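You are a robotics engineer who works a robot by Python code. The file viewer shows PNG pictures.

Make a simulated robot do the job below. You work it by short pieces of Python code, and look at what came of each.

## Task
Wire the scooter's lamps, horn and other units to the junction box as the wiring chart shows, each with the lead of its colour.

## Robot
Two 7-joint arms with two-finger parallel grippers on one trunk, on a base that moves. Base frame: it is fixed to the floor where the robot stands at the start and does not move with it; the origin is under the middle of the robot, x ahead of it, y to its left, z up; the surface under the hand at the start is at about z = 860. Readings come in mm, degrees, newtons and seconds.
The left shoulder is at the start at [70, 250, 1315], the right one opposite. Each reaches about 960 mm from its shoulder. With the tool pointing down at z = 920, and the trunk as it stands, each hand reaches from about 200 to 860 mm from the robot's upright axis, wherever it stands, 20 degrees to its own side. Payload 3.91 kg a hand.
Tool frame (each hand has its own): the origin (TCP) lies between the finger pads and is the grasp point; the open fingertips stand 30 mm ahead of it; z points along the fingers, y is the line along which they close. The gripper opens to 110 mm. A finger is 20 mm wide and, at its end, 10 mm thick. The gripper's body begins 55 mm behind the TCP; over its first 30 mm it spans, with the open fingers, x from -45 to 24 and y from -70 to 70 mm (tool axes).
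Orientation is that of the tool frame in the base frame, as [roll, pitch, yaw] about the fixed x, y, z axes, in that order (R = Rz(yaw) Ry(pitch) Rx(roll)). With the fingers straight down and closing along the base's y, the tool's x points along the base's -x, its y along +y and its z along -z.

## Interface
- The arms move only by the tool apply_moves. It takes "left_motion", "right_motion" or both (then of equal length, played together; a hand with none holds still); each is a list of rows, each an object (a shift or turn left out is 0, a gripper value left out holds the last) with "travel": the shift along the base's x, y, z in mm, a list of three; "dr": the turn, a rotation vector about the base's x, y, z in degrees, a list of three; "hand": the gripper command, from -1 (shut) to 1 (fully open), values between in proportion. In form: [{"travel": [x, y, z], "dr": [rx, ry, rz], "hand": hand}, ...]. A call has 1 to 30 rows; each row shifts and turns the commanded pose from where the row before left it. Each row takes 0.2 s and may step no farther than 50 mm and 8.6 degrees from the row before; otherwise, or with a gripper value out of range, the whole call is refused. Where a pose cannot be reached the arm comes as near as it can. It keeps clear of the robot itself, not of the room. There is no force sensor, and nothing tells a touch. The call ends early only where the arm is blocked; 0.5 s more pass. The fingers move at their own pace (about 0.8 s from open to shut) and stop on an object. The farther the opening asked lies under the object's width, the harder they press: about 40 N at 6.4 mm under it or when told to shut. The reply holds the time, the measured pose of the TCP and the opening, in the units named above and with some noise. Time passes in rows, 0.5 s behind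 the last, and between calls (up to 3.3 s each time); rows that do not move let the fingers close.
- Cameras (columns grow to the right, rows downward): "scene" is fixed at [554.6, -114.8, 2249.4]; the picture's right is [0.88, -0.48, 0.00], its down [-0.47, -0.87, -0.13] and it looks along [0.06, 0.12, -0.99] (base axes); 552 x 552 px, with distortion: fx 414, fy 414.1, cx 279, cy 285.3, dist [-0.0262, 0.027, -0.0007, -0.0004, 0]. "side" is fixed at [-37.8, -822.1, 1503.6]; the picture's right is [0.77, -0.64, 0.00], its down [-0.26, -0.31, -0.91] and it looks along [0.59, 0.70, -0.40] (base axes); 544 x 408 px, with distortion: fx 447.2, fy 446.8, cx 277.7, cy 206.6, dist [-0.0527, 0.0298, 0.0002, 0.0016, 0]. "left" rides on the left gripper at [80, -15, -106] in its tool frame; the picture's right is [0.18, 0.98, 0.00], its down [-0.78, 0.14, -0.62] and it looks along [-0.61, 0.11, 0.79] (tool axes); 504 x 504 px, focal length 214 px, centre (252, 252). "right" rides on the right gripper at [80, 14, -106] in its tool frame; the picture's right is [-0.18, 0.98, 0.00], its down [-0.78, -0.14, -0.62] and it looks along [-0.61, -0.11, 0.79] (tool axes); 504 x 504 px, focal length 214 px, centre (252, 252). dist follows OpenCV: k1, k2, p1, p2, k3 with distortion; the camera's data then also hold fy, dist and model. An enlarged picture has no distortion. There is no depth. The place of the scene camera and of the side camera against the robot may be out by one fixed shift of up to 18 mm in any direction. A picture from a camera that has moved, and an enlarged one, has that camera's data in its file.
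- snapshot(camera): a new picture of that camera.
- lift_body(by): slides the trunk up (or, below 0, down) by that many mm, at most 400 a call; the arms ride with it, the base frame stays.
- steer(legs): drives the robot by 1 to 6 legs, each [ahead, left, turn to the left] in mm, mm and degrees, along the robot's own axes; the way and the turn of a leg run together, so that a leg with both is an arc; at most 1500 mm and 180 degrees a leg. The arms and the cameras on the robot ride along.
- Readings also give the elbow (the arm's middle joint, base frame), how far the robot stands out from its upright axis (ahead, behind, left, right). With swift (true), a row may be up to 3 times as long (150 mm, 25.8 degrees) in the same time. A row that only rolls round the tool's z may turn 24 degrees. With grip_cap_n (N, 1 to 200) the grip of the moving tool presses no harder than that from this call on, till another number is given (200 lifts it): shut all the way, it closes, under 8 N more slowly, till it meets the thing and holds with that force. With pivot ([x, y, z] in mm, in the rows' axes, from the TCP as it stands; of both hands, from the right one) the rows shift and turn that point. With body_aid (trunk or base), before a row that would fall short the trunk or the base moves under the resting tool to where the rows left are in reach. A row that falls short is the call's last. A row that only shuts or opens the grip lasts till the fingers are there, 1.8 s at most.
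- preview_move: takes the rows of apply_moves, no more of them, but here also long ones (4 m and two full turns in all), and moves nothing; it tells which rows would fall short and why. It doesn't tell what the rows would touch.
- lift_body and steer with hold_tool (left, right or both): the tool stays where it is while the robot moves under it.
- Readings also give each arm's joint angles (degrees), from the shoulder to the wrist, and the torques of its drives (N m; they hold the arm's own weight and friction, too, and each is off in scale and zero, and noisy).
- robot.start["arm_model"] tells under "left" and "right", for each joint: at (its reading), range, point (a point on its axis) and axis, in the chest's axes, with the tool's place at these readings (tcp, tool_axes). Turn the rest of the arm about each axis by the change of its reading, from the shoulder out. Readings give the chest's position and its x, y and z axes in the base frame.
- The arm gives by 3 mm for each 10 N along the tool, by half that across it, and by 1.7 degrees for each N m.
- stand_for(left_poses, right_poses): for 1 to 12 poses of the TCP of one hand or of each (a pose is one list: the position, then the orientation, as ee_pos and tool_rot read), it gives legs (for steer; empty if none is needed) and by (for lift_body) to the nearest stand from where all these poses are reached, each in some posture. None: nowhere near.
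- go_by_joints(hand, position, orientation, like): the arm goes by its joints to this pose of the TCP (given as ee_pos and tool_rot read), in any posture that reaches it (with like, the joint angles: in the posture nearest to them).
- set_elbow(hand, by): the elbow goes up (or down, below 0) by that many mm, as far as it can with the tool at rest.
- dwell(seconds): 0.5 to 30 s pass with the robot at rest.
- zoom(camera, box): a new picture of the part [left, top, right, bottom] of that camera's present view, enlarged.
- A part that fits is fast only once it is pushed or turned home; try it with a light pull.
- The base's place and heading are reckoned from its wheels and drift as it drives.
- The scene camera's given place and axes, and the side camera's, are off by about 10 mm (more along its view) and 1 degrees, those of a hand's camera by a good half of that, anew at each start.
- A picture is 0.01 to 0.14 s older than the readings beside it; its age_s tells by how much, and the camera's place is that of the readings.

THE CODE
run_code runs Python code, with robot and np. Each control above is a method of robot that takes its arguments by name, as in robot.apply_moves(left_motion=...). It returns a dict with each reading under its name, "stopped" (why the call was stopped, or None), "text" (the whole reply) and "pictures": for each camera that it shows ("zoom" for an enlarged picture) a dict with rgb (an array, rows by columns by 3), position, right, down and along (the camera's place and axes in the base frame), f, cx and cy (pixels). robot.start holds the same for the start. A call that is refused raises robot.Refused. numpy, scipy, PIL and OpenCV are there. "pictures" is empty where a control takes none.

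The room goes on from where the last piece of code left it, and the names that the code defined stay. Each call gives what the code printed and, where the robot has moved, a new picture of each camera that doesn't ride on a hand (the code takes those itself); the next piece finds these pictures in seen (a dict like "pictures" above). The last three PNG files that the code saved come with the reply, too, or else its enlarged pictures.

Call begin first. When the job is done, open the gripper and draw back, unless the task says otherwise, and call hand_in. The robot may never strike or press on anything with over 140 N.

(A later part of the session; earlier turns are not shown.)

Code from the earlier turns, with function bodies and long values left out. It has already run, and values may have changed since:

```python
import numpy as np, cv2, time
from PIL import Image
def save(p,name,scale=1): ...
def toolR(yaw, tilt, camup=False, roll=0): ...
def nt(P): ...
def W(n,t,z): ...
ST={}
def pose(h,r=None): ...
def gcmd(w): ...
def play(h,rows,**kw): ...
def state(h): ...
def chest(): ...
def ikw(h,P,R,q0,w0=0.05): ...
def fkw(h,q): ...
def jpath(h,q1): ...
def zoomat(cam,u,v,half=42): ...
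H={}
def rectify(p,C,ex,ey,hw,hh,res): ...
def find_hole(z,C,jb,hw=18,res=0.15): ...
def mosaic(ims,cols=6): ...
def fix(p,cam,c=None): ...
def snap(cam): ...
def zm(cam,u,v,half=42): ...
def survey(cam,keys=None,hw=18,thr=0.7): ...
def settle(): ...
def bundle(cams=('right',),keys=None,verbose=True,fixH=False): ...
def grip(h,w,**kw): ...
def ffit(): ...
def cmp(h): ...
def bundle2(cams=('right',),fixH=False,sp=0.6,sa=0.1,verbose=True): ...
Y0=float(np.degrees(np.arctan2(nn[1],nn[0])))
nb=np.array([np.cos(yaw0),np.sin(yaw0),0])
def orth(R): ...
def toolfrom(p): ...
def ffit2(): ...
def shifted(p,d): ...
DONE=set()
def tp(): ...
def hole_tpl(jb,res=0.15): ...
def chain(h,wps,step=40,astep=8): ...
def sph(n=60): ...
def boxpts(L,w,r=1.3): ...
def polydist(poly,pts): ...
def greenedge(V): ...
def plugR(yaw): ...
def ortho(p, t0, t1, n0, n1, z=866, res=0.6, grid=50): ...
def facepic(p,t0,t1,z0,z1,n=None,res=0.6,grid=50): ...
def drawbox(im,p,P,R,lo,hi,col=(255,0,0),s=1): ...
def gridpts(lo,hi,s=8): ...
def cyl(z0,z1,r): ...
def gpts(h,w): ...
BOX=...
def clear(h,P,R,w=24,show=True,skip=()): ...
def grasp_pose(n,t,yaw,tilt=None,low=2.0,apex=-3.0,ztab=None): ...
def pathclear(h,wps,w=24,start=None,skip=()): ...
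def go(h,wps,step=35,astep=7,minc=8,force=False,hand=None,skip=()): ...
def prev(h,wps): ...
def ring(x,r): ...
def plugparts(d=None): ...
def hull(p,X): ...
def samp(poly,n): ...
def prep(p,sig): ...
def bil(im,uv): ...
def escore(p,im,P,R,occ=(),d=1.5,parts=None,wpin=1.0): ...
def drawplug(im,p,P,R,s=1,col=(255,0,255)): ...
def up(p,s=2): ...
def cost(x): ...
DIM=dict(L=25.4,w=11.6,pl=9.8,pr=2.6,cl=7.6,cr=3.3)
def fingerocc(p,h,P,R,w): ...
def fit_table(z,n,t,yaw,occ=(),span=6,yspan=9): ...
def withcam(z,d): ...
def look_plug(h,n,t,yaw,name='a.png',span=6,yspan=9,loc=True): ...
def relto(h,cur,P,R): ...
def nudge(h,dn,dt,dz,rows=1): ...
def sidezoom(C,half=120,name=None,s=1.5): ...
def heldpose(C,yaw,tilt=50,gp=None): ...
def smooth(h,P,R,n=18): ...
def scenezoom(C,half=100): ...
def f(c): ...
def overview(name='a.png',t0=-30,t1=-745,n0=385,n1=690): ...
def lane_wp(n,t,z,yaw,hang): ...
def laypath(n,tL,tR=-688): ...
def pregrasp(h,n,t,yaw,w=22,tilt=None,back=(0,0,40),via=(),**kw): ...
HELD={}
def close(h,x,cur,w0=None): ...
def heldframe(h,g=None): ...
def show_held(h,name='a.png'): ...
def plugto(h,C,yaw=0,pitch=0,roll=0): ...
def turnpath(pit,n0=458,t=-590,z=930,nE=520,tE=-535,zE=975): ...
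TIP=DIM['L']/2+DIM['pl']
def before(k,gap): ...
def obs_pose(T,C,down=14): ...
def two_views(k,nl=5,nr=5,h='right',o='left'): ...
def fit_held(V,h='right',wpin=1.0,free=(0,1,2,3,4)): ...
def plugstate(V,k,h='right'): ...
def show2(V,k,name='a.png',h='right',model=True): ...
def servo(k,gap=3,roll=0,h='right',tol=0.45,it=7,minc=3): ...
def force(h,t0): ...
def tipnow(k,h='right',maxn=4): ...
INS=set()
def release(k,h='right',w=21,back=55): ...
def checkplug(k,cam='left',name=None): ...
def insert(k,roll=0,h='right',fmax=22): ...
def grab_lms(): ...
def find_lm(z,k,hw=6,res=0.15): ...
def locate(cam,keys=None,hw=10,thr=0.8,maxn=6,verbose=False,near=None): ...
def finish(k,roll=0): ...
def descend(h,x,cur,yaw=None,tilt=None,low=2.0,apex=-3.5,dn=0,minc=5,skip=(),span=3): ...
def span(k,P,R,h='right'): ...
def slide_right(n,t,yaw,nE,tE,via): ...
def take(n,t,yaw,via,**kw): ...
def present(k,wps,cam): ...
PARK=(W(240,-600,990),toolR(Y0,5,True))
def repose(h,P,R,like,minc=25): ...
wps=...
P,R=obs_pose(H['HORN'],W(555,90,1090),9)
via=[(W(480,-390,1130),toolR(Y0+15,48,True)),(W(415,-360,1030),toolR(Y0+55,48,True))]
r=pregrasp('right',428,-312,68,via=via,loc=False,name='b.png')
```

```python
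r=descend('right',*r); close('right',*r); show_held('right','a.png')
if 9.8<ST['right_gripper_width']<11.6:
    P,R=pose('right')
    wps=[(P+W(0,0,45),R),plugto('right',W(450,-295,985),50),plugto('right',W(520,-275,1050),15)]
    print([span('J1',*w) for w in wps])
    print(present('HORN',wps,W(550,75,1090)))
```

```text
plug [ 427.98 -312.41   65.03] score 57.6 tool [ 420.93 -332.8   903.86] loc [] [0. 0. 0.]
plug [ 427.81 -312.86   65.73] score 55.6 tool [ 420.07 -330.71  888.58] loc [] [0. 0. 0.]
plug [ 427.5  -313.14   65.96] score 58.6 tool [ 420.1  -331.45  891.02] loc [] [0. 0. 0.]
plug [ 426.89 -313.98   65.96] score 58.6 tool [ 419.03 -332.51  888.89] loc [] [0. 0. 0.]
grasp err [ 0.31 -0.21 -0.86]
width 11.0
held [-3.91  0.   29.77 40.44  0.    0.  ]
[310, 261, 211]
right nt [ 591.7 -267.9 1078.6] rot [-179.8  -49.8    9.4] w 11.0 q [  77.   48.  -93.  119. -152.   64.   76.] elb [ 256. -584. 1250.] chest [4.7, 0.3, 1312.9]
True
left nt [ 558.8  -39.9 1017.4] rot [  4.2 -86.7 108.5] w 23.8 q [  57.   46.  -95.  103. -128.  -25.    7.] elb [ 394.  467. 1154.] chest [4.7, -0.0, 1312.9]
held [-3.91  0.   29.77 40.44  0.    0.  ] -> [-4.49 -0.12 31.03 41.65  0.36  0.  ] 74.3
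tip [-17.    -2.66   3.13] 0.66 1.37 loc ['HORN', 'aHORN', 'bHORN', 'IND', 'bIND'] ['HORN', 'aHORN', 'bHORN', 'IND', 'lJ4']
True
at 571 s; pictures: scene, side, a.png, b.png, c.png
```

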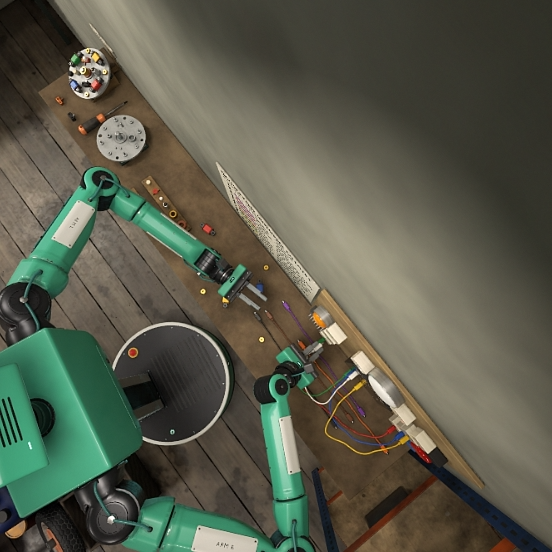

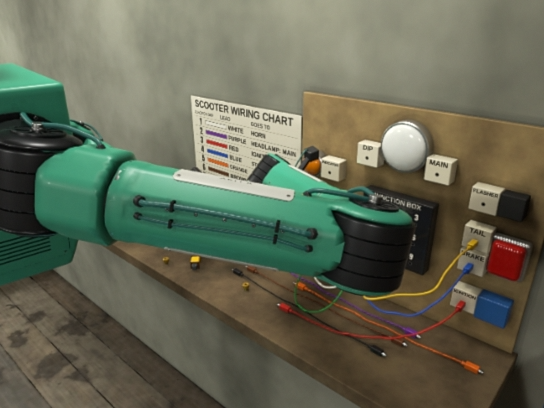

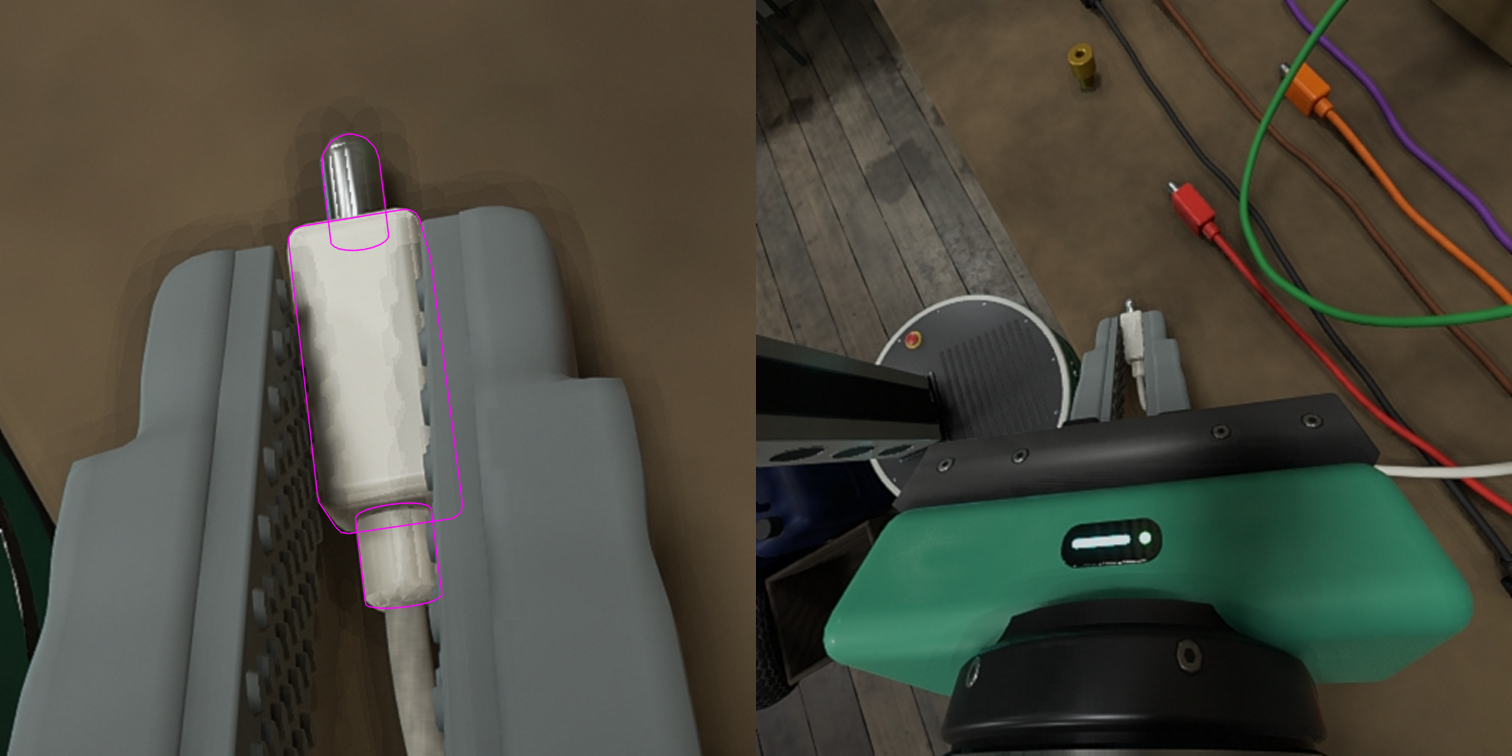

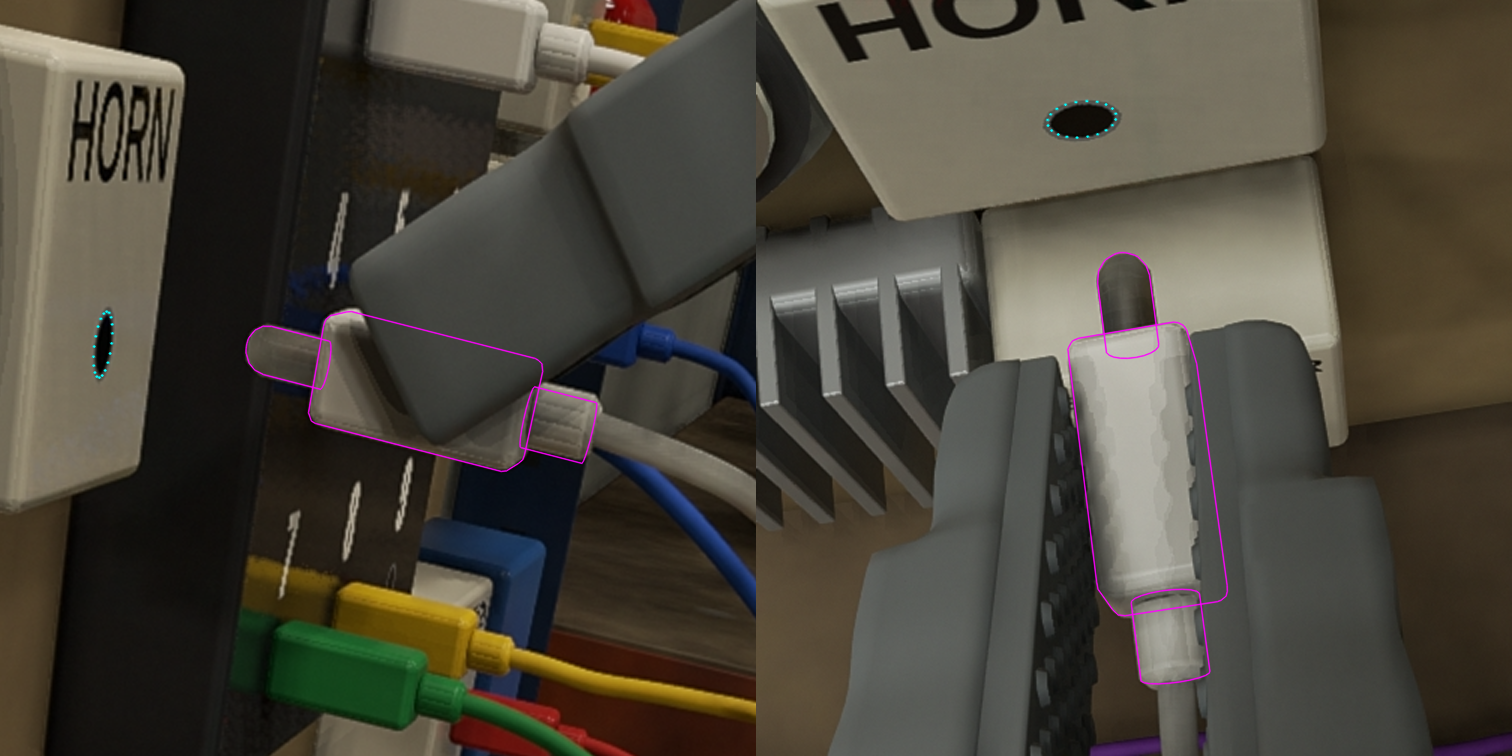

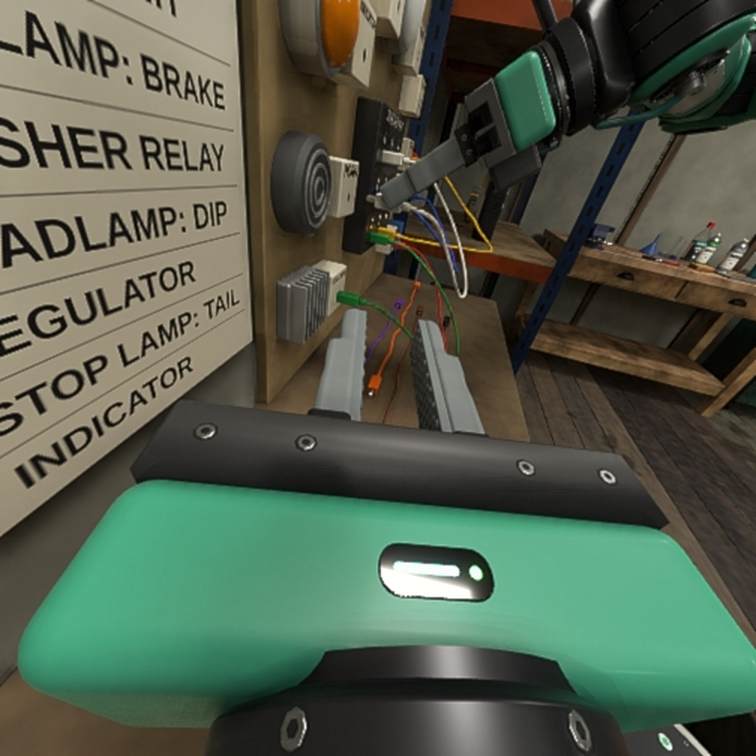

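```python
finish('HORN')
```

```text
servo [-16.88  -2.65   3.03] 0.71 1.35 ['HORN', 'aHORN', 'bHORN', 'IND']
  servo [-3.97  1.48 -2.28] -0.29 0.12 ['HORN', 'aHORN', 'bHORN', 'IND']
  servo [-3.3  -0.24 -0.91] -0.28 0.07 ['HORN', 'aHORN', 'bHORN', 'IND']
  near [-3.08  0.02 -0.88] ['HORN', 'aHORN', 'bHORN', 'IND']
  near [-0.36  0.22  0.29] ['HORN', 'aHORN', 'bHORN', 'IND']
  push [1.43 0.03 0.13] -0.4 -0.1 F [2.6 0.6 0.4] 4
  push [2.18 0.1  0.34] -0.4 -0.0 F [2.7 1.2 0.8] 4
  push [3.39 0.09 0.37] -0.5 -0.1 F [5.3 1.8 0.3] 4
  push [ 5.05  0.09 -0.18] -0.6 -0.6 F [8.1 1.4 1.9] 4
  push [ 8.29  0.12 -0.36] -0.5 -0.6 F [8.3 1.9 1.9] 4
  push [ 9.94  0.09 -0.37] -0.4 -0.6 F [11.3  2.6  0.7] 4
  home [ 9.94  0.12 -0.49] F [15.9  1.8  1. ]
  pull [ 9.92  0.12 -0.25] F [-8.2  1.6  2.4] back 10.100000000000001
  rest F [-0.7  2.3 -0.6]
OK True
tip [ 9.72  0.03 -0.09] -0.45 0.09 loc ['aHORN', 'bHORN', 'IND', 'bIND', 'lJ7'] ['aHORN', 'bHORN', 'IND', 'aIND', 'lJ4']
at 581 s; pictures: scene, side, a.png, b.png
```

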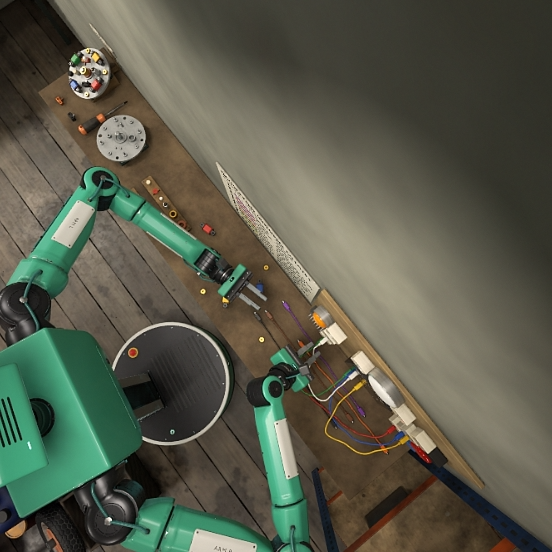

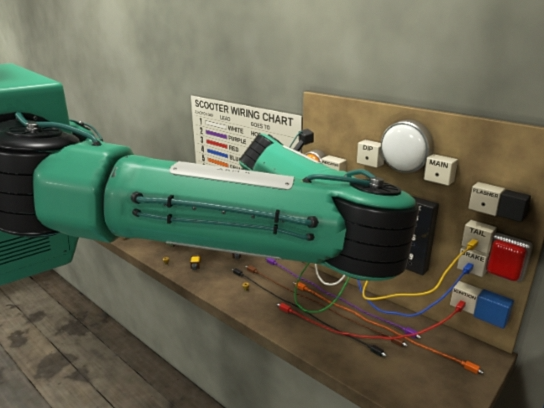

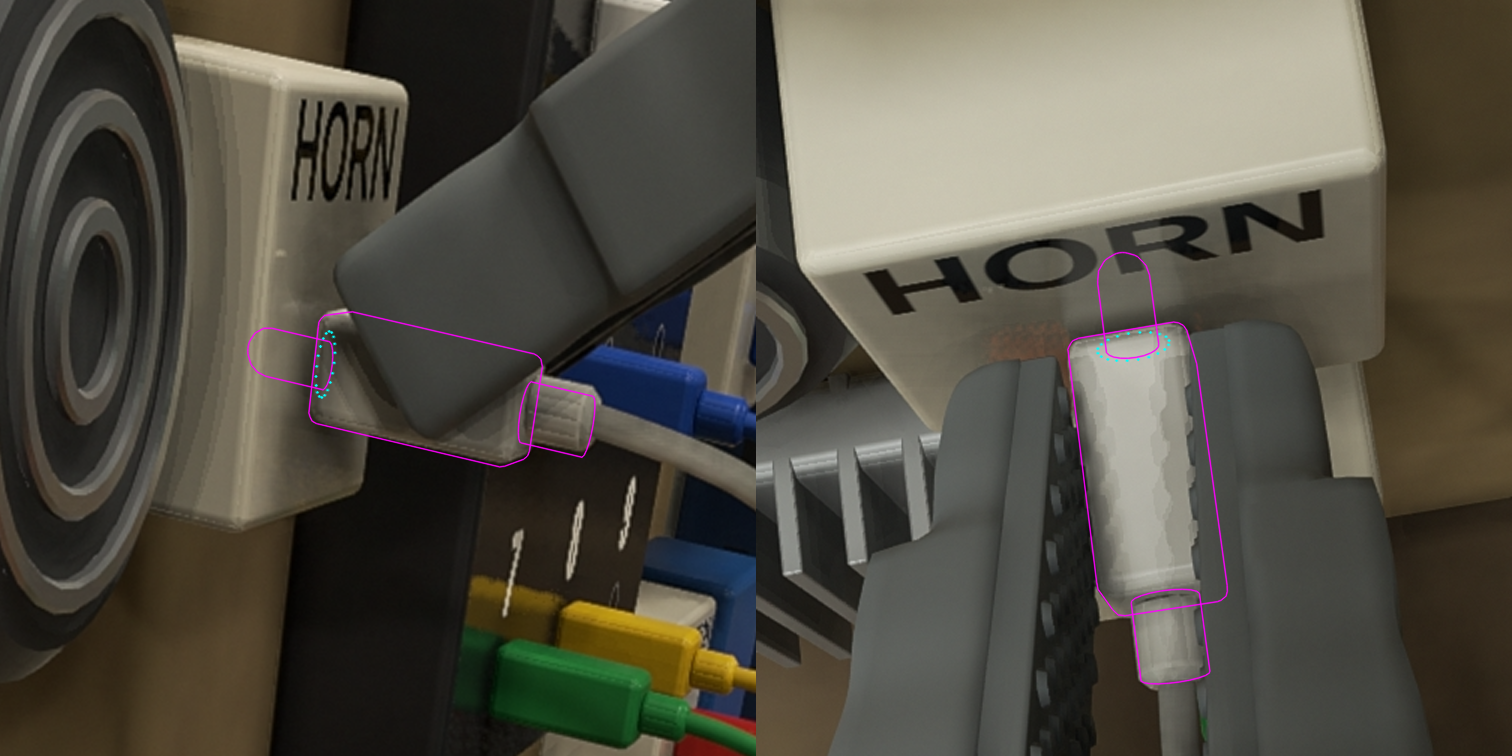

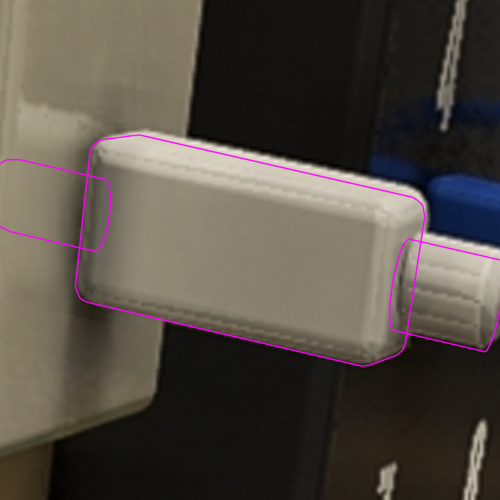

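```python
print(go('right',[(W(450,-330,1130),toolR(Y0,40,True)),(W(330,-520,1070),toolR(Y0,20,True)),PARK]))
P,R=obs_pose(H['TAIL'],W(520,-60,1170),9); print(go('left',[(P,R)])); state('left')
ims=[checkplug(k) for k in ('TAIL','J8','BRAKE')]
Image.fromarray(np.hstack(ims)).save('b.png'); save(snap('left'),'c.png',1.5); overview('a.png')
```

```text
True
True
left nt [ 523.5 -170.7 1097.8] rot [ -9.3 -88.8 119.3] w 23.8 q [  47.   30.  -72.  108. -119.    3.   -8.] elb [ 398.  378. 1077.] chest [3.3, -0.7, 1315.4]
at 588 s; pictures: scene, side, b.png, c.png, a.png
```

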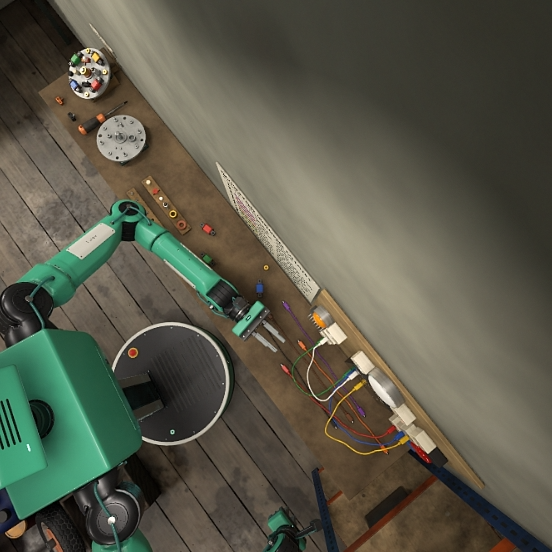

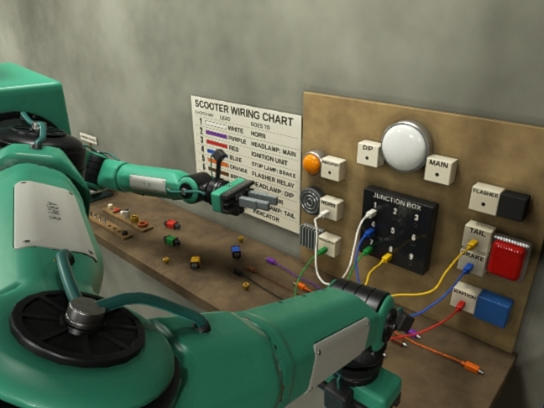

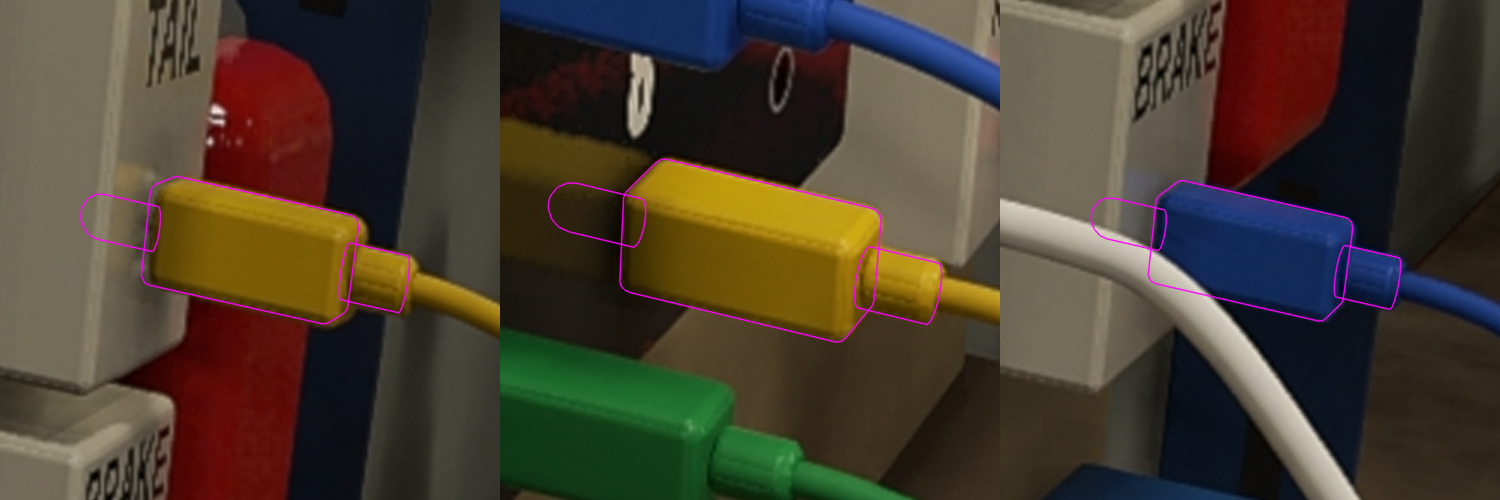

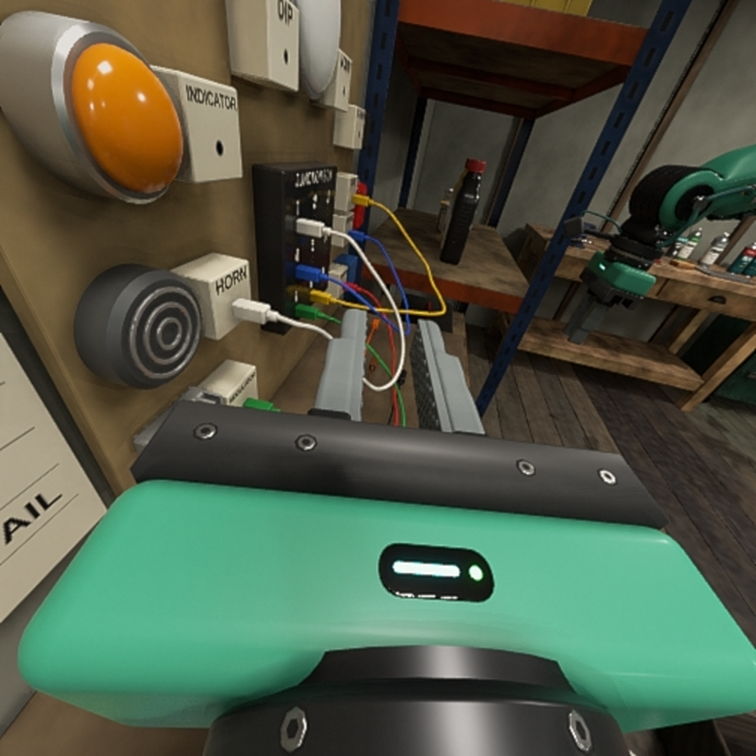

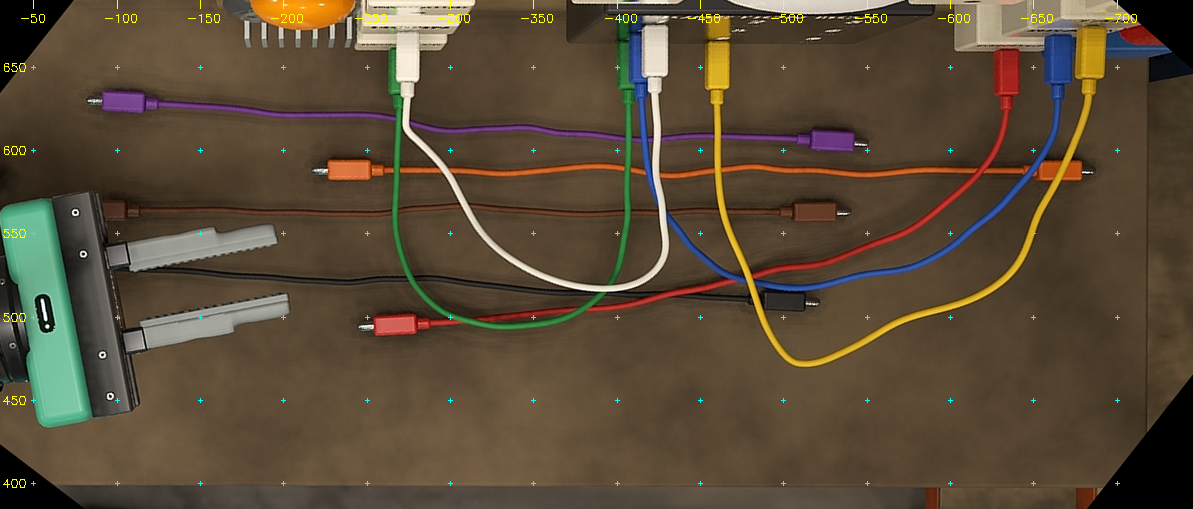

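```python
print({k:nt(v).round(1) for k,v in H.items()}, TIP, DIM, INS)
```

```text
{'DIP': array([ 651.4, -359.1, 1209.4]), 'MAIN': array([ 651.4, -513.1, 1209.4]), 'FLA': array([ 651.4, -606.1, 1174.5]), 'TAIL': array([ 651.4, -606.2, 1095.5]), 'BRAKE': array([ 651.4, -606.2, 1043.5]), 'IND': array([ 651.4, -266.1, 1154.4]), 'HORN': array([ 651.4, -266.2, 1054.4]), 'REG': array([ 651.4, -266.3,  954.5]), 'J1': array([ 651.4, -388.1, 1092.4]), 'J2': array([ 651.4, -436.2, 1092.4]), 'J3': array([ 651.4, -484.2, 1092.5]), 'J4': array([ 651.4, -388.2, 1046.4]), 'J5': array([ 651.4, -436.2, 1046.4]), 'J6': array([ 651.4, -484.2, 1046.4]), 'J7': array([ 651.4, -388.2, 1000.4]), 'J8': array([ 651.4, -436.2, 1000.4]), 'J9': array([ 651.4, -484.2, 1000.4]), 'IGN': array([ 651.4, -606.2,  954.5])} 22.5 {'L': 25.4, 'w': 11.6, 'pl': 9.8, 'pr': 2.6, 'cl': 7.6, 'cr': 3.3} {'REG', 'J7', 'IGN', 'BRAKE', 'J1', 'J4', 'HORN', 'J8', 'TAIL'}
at 588 s; pictures: none, as the robot has not moved
```

```python
def straddle(k,via,out=0.5,h='right'):
    HELD[h]=np.array([-4.5,0,31.,40.3,0,0]); DONE.discard(k); INS.add(k)
    Pg,Rg=plugto(h,H[k]-nb*(DIM['L']/2+out))
    if not go(h,list(via)+[(Pg-Rg[:,2]*45,Rg)],hand=gcmd(22)): return False
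    for back in (18,0,0):
        pr,dr,kr=locate(h,keys=[j for j in H if j not in DONE and j!=k],near=H[k],maxn=4); cur=toolfrom(pr)
        print('  err',nt(cur[0]-Pg).round(1),kr)
        if back==0 and np.linalg.norm(cur[0]-Pg)<0.9: break
        if not go(h,[relto(h,cur,Pg-Rg[:,2]*back,Rg)],step=8,minc=3): return False
    V=two_views(k); show2(V,k,'a.png'); return True
print(straddle('TAIL',[(W(400,-600,1130),toolR(Y0,30,True)),(W(520,-606,1190),toolR(Y0,48,True))]))
```

```text
err [-34.9  -2.5  33.7] ['aTAIL', 'bTAIL', 'FLA', 'bFLA']
  err [-14.9  -0.4  11.1] ['aTAIL', 'bTAIL', 'FLA', 'bFLA']
NOT CLEAR {'fing': (2.5, 'stop'), 'body': (59.5, 'FLA'), 'wrist': (87.5, 'FLA'), 'cam': (68.8, 'FLA')}
False
at 592 s; pictures: scene, side, 2701_zoom.png, 2702_zoom.png, 2703_zoom.png
```

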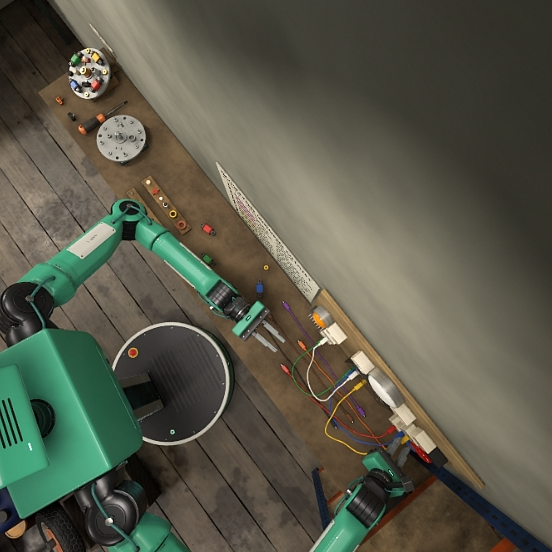

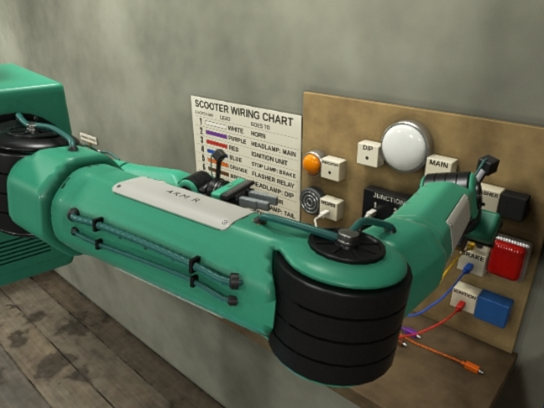

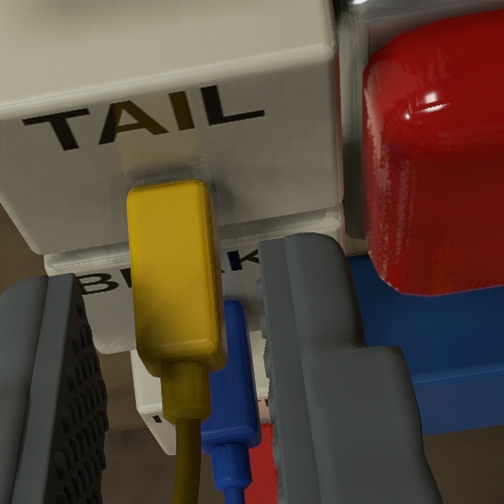

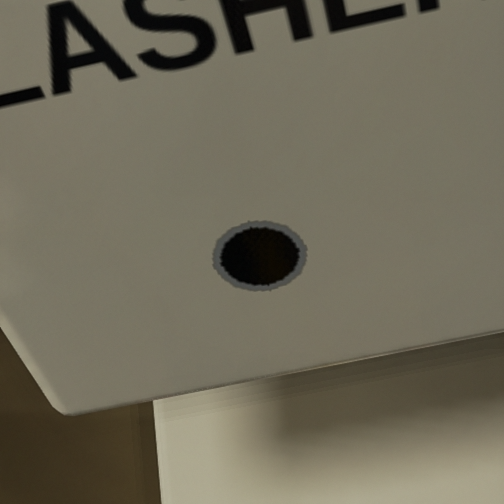

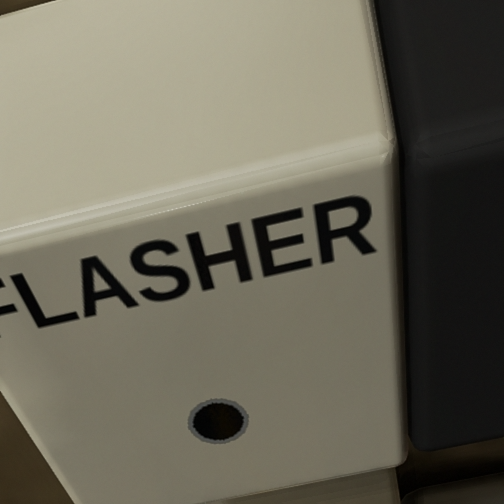

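```python
grip('right',18.5); k='TAIL'; h='right'
Pg,Rg=plugto(h,H[k]-nb*(DIM['L']/2+2.5))
for back in (6,0,0):
    pr,dr,kr=locate(h,keys=[j for j in H if j not in DONE and j!=k],near=H[k],maxn=4); cur=toolfrom(pr)
    print('  err',nt(cur[0]-Pg).round(1),kr)
    if back==0 and np.linalg.norm(cur[0]-Pg)<0.9: break
    if not go(h,[relto(h,cur,Pg-Rg[:,2]*back,Rg)],step=6,minc=3): break
V=two_views(k); show2(V,k,'a.png'); print(ST['right_gripper_width'])
```

```text
err [-12.8  -0.5  10.6] ['aTAIL', 'bTAIL', 'FLA', 'bFLA']
  err [-4.3  0.3  1.9] ['aTAIL', 'bTAIL', 'FLA', 'bFLA']
  err [-0.5  0.3 -0.5] ['aTAIL', 'bTAIL', 'FLA', 'bFLA']
tip [ 6.95  0.41 -0.47] 0.18 0.17 loc ['aTAIL', 'bTAIL', 'aBRAKE', 'bBRAKE', 'FLA'] ['aTAIL', 'bTAIL', 'FLA', 'bFLA', 'aFLA']
18.9
at 595 s; pictures: scene, side, a.png
```

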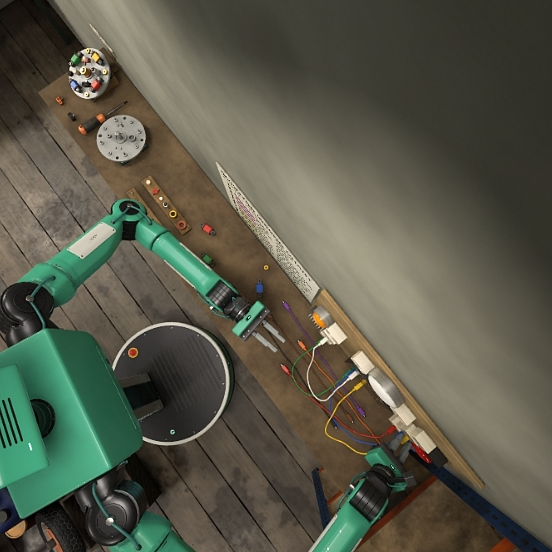

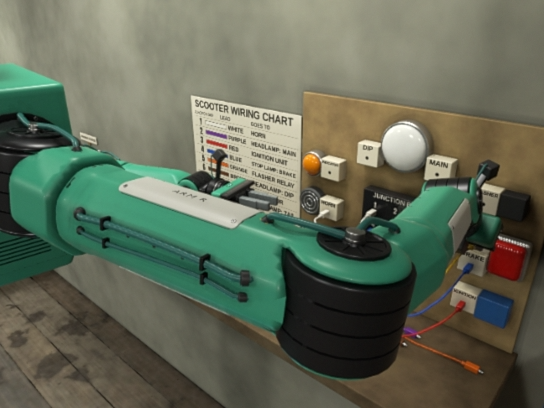

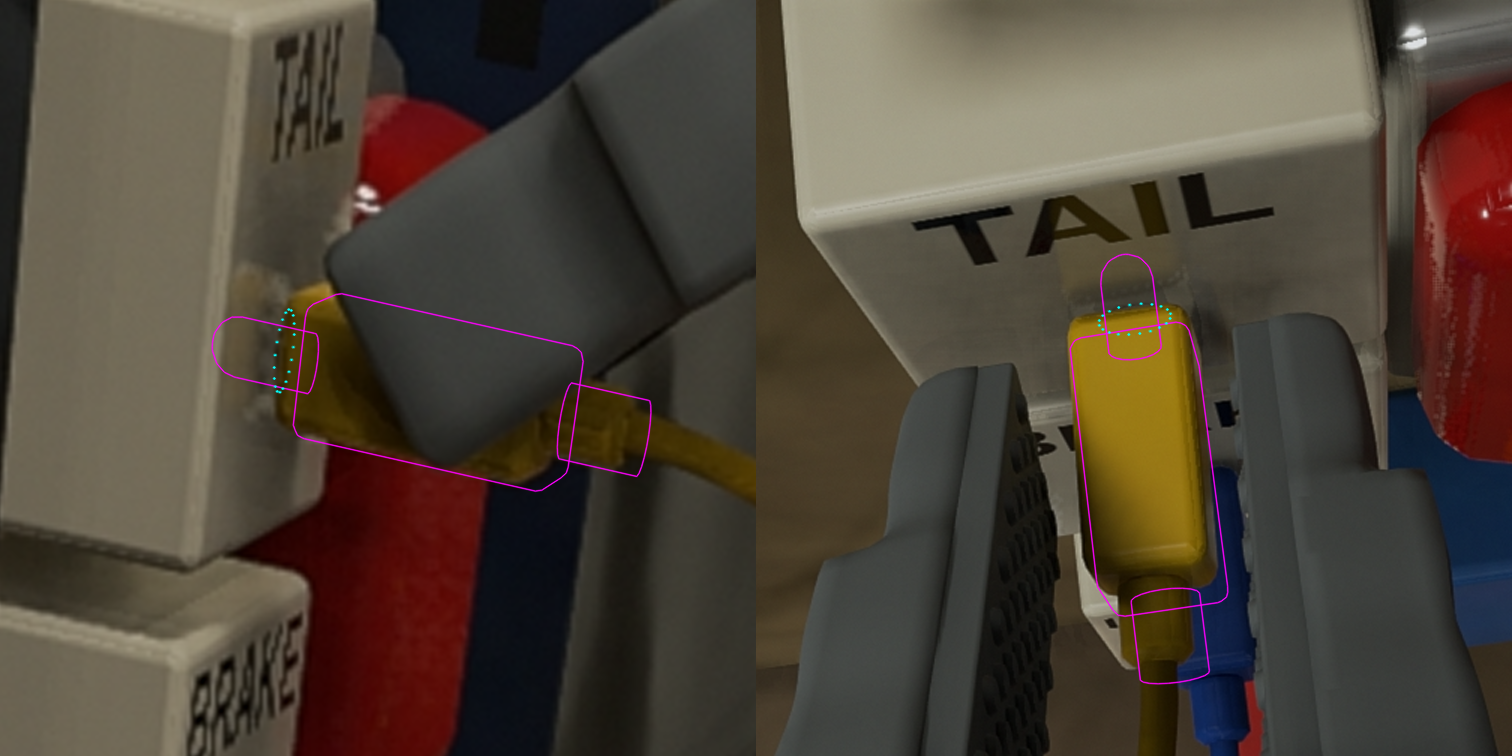

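```python
def rehome(k,h='right',w=19):
    play(h,[{'hand':gcmd(15)},{'hand':gcmd(11)}]+[{'hand':-1}]*3); print('width',ST[h+'_gripper_width'])
    tip,yw,pt,kr=tipnow(k,h); g,Rp=heldframe(h); HELD[h][:3]=g+Rp@np.array([9.0-tip[0],0,-tip[2]])
    V=two_views(k); fit_held(V); show2(V,k,'c.png'); t0=np.array(ST[h+'_joint torques'])
    for i in range(5):
        nudge(h,2,0,0); tip,yw,pt,kr=tipnow(k,h); F=force(h,t0); print('  push',tip,round(yw,1),round(pt,1),'F',F.round(1))
        if F[0]>13: break
    for i in range(8):
        nudge(h,-(2.5 if F[0]>3 else 1.3),0,0); F=force(h,t0)
        if F[0]<-3: break
    tip,yw,pt,kr=tipnow(k,h); print('  pull',tip,'F',F.round(1))
    nudge(h,3,0,0); print('  rest',force(h,t0).round(1)); V=two_views(k); show2(V,k,'a.png'); release(k,w=w); checkplug(k,name='b.png')
rehome('TAIL')
```

```text
width 11.0
held [-2.5   0.   32.72 40.3   0.    0.  ] -> [-2.94  0.05 32.88 40.37  0.07  0.  ] 57.5
tip [ 8.77  0.27 -0.3 ] 0.13 0.06 loc ['aTAIL', 'bTAIL', 'aBRAKE', 'bBRAKE', 'FLA'] ['aTAIL', 'bTAIL', 'FLA', 'bFLA', 'aFLA']
  push [ 8.85  0.28 -0.41] 0.1 0.0 F [ 2.8 -0.  -1.2]
  push [ 9.42  0.22 -0.23] 0.1 -0.1 F [ 5.2 -0.1 -1.2]
  push [ 9.52  0.1  -0.33] 0.2 -0.4 F [11.7 -2.5 -2. ]
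  push [ 9.51  0.01 -0.26] 0.0 -0.6 F [14.7 -1.6 -0.2]
  pull [ 9.46  0.05 -0.14] F [-6.7  2.3 -1.8]
  rest [-4.1  0.5 -1.4]
tip [ 9.45  0.01 -0.29] 0.12 0.21 loc ['aTAIL', 'bTAIL', 'aBRAKE', 'bBRAKE', 'FLA'] ['aTAIL', 'bTAIL', 'FLA', 'bFLA', 'aFLA']
at 604 s; pictures: scene, side, c.png, a.png, b.png
```

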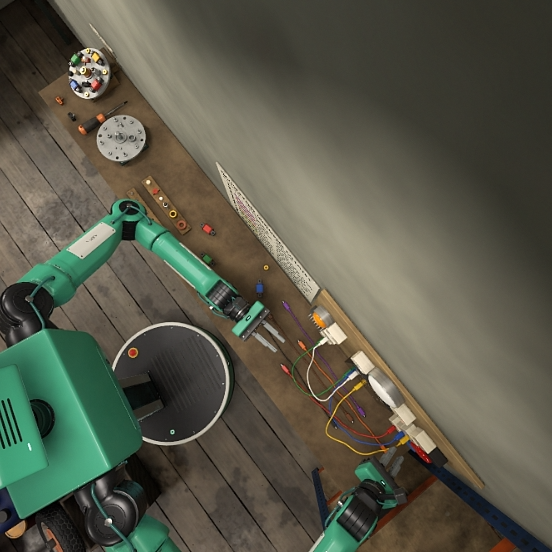

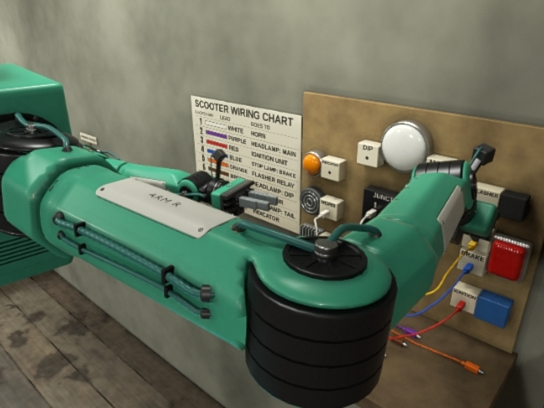

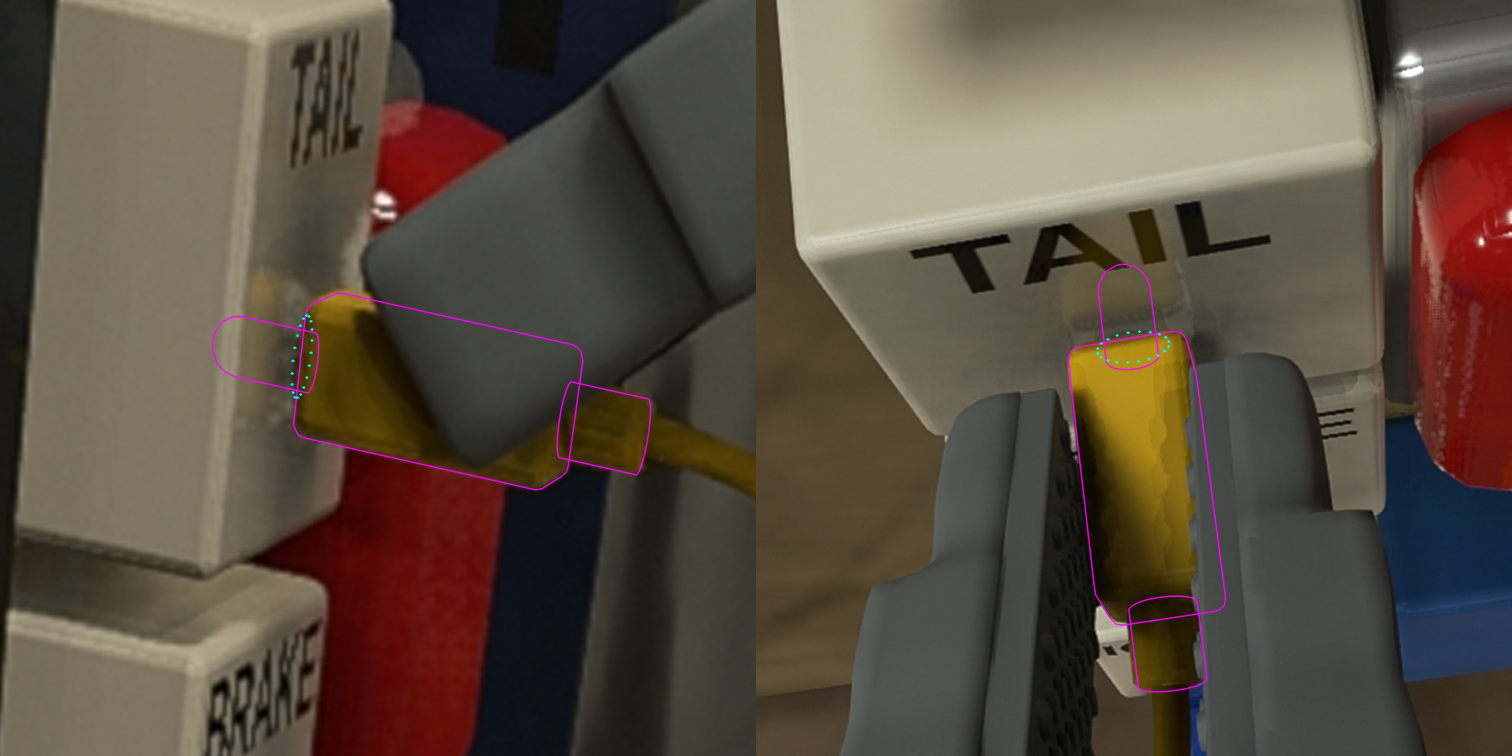

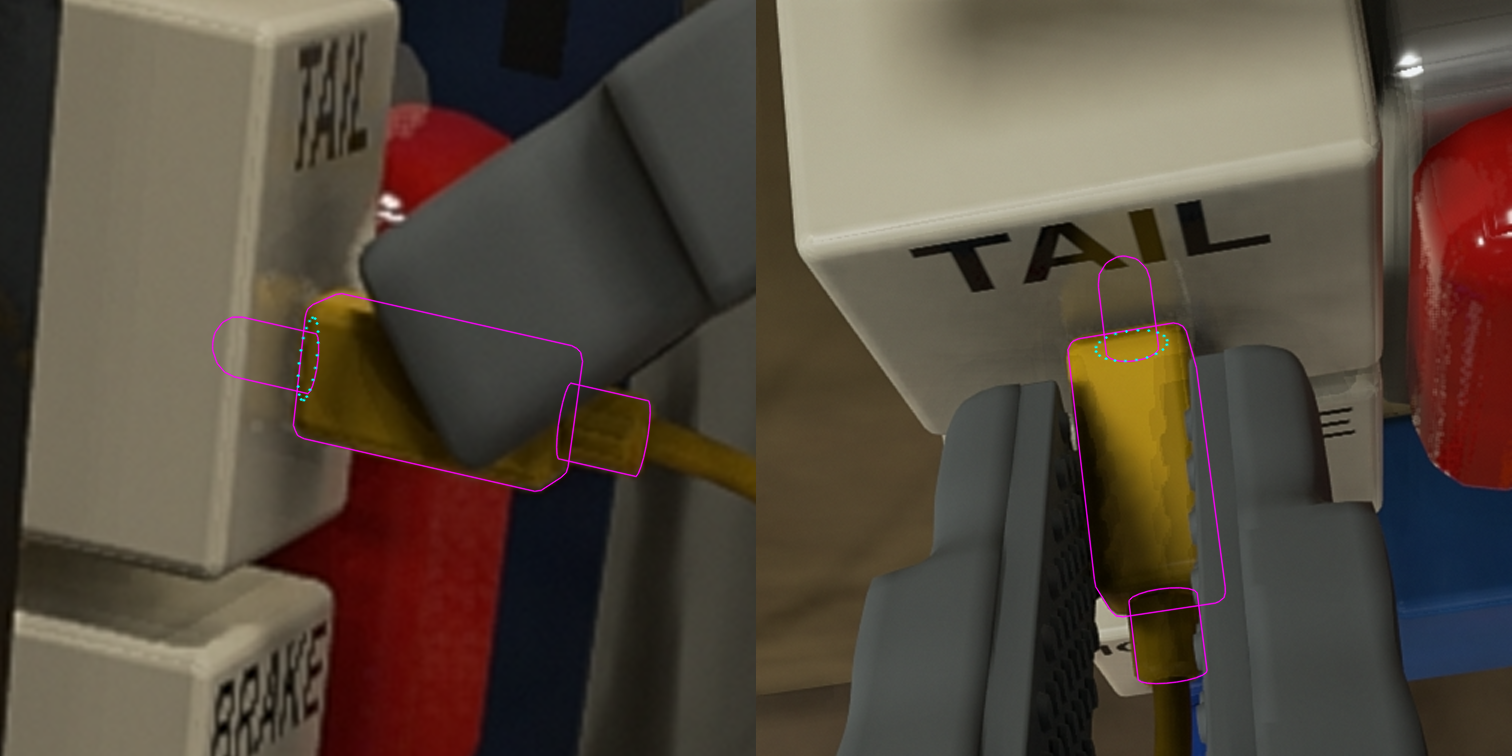

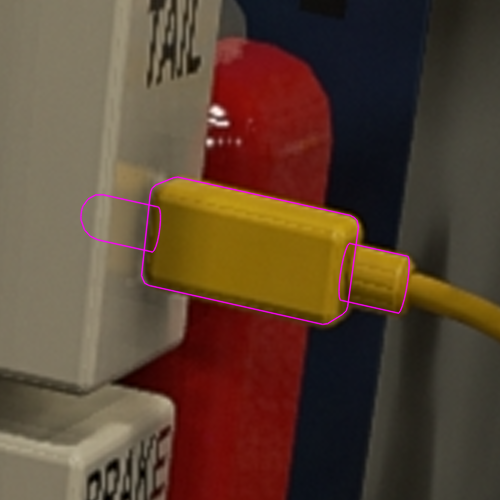

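```python
print(go('right',[(W(450,-600,1170),toolR(Y0,40,True)),(W(330,-600,1080),toolR(Y0,20,True)),PARK]))
print({k:v for k,v in BOX.items()})
P,R=obs_pose(H['HORN'],W(530,140,1150),9); print(go('left',[(P,R)]))
print(repose('left',W(510,110,1100),toolR(Y0-88,40,True),[55,62,-70,120,-75,45,-15]))
overview('b.png',t0=300,t1=-420)
def preL(n,t,yaw,tilt=30,w=22,gy=None):
    Pg,Rg=grasp_pose(n,t,yaw-180 if gy is None else gy,tilt,2,-6)
    if go('left',[(Pg+W(0,10,110),Rg),(Pg+W(0,8,40),Rg)],hand=gcmd(w)):
        state('left'); return look_plug('left',n,t,yaw,loc=False)
r=preL(531,-73,90)
```

```text
True
{'table': ((399, -718, 700), (700, 1030, 861)), 'board': ((680.7, -715, 860), (720, -165, 1340)), 'wall': ((694, -2000, 0), (900, 2000, 2500)), 'JB': ((651.7, -515, 981), (683, -357, 1143)), 'REG': ((647.7, -292, 930), (683, -180, 990)), 'HORN': ((647.7, -292, 1030), (683, -180, 1095)), 'IND': ((637.7, -292, 1135), (683, -185, 1190)), 'DIP': ((651.7, -384, 1193), (683, -334, 1243)), 'MAIN': ((651.7, -539, 1193), (683, -488, 1243)), 'lamp': ((627.7, -488, 1193), (683, -384, 1300)), 'FLA': ((651.7, -680, 1157), (683, -581, 1208)), 'TB': ((651.7, -632, 1027), (683, -581, 1129)), 'stop': ((635.7, -700, 1035), (683, -632, 1120)), 'IGN': ((651.7, -632, 937), (683, -581, 987)), 'ignu': ((645.7, -690, 930), (683, -632, 990)), 'rack': ((240, -1600, 0), (720, -795, 2200)), 'spacer': ((485, -152, 860), (505, -131, 880)), 'trB': ((572, -30, 860), (628, 35, 888)), 'trY': ((455, 10, 860), (512, 70, 888)), 'sp2': ((645.7, 25, 860), (668, 50, 890)), 'sp3': ((425.7, 92, 860), (452, 118, 890)), 'trR': ((562, 238, 860), (596, 305, 888)), 'trG': ((497, 158, 860), (535, 225, 888)), 'plates': ((430, 310, 860), (542, 600, 900)), 'fixt': ((445, 650, 860), (635, 840, 990))}
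err [-5.1 -0.3 -2.9]
True
repose [ 63.  65. -69. 123. -84.  56. -28.] 0.1 21 (87.2, 'wall')
left nt [ 509.9  110.7 1100.4] rot [-179.9  -39.8  -78.8] w 23.8 q [ 62.  65. -69. 124. -84.  56. -28.] elb [ 331.  560. 1236.] chest [3.4, -1.0, 1316.1]
True
left nt [531.1 -54.3 934. ] rot [-180.   -30.   -81.1] w 21.8 q [  58.   35.  -82.  104. -110.   56.  -16.] elb [ 430.  398. 1137.] chest [4.2, -2.3, 1312.9]
plug [528.63 -74.42  87.54] score 37.1 tool [529.78 -53.53 934.5 ] loc [] [0. 0. 0.]
at 613 s; pictures: scene, side, b.png, a.png
```

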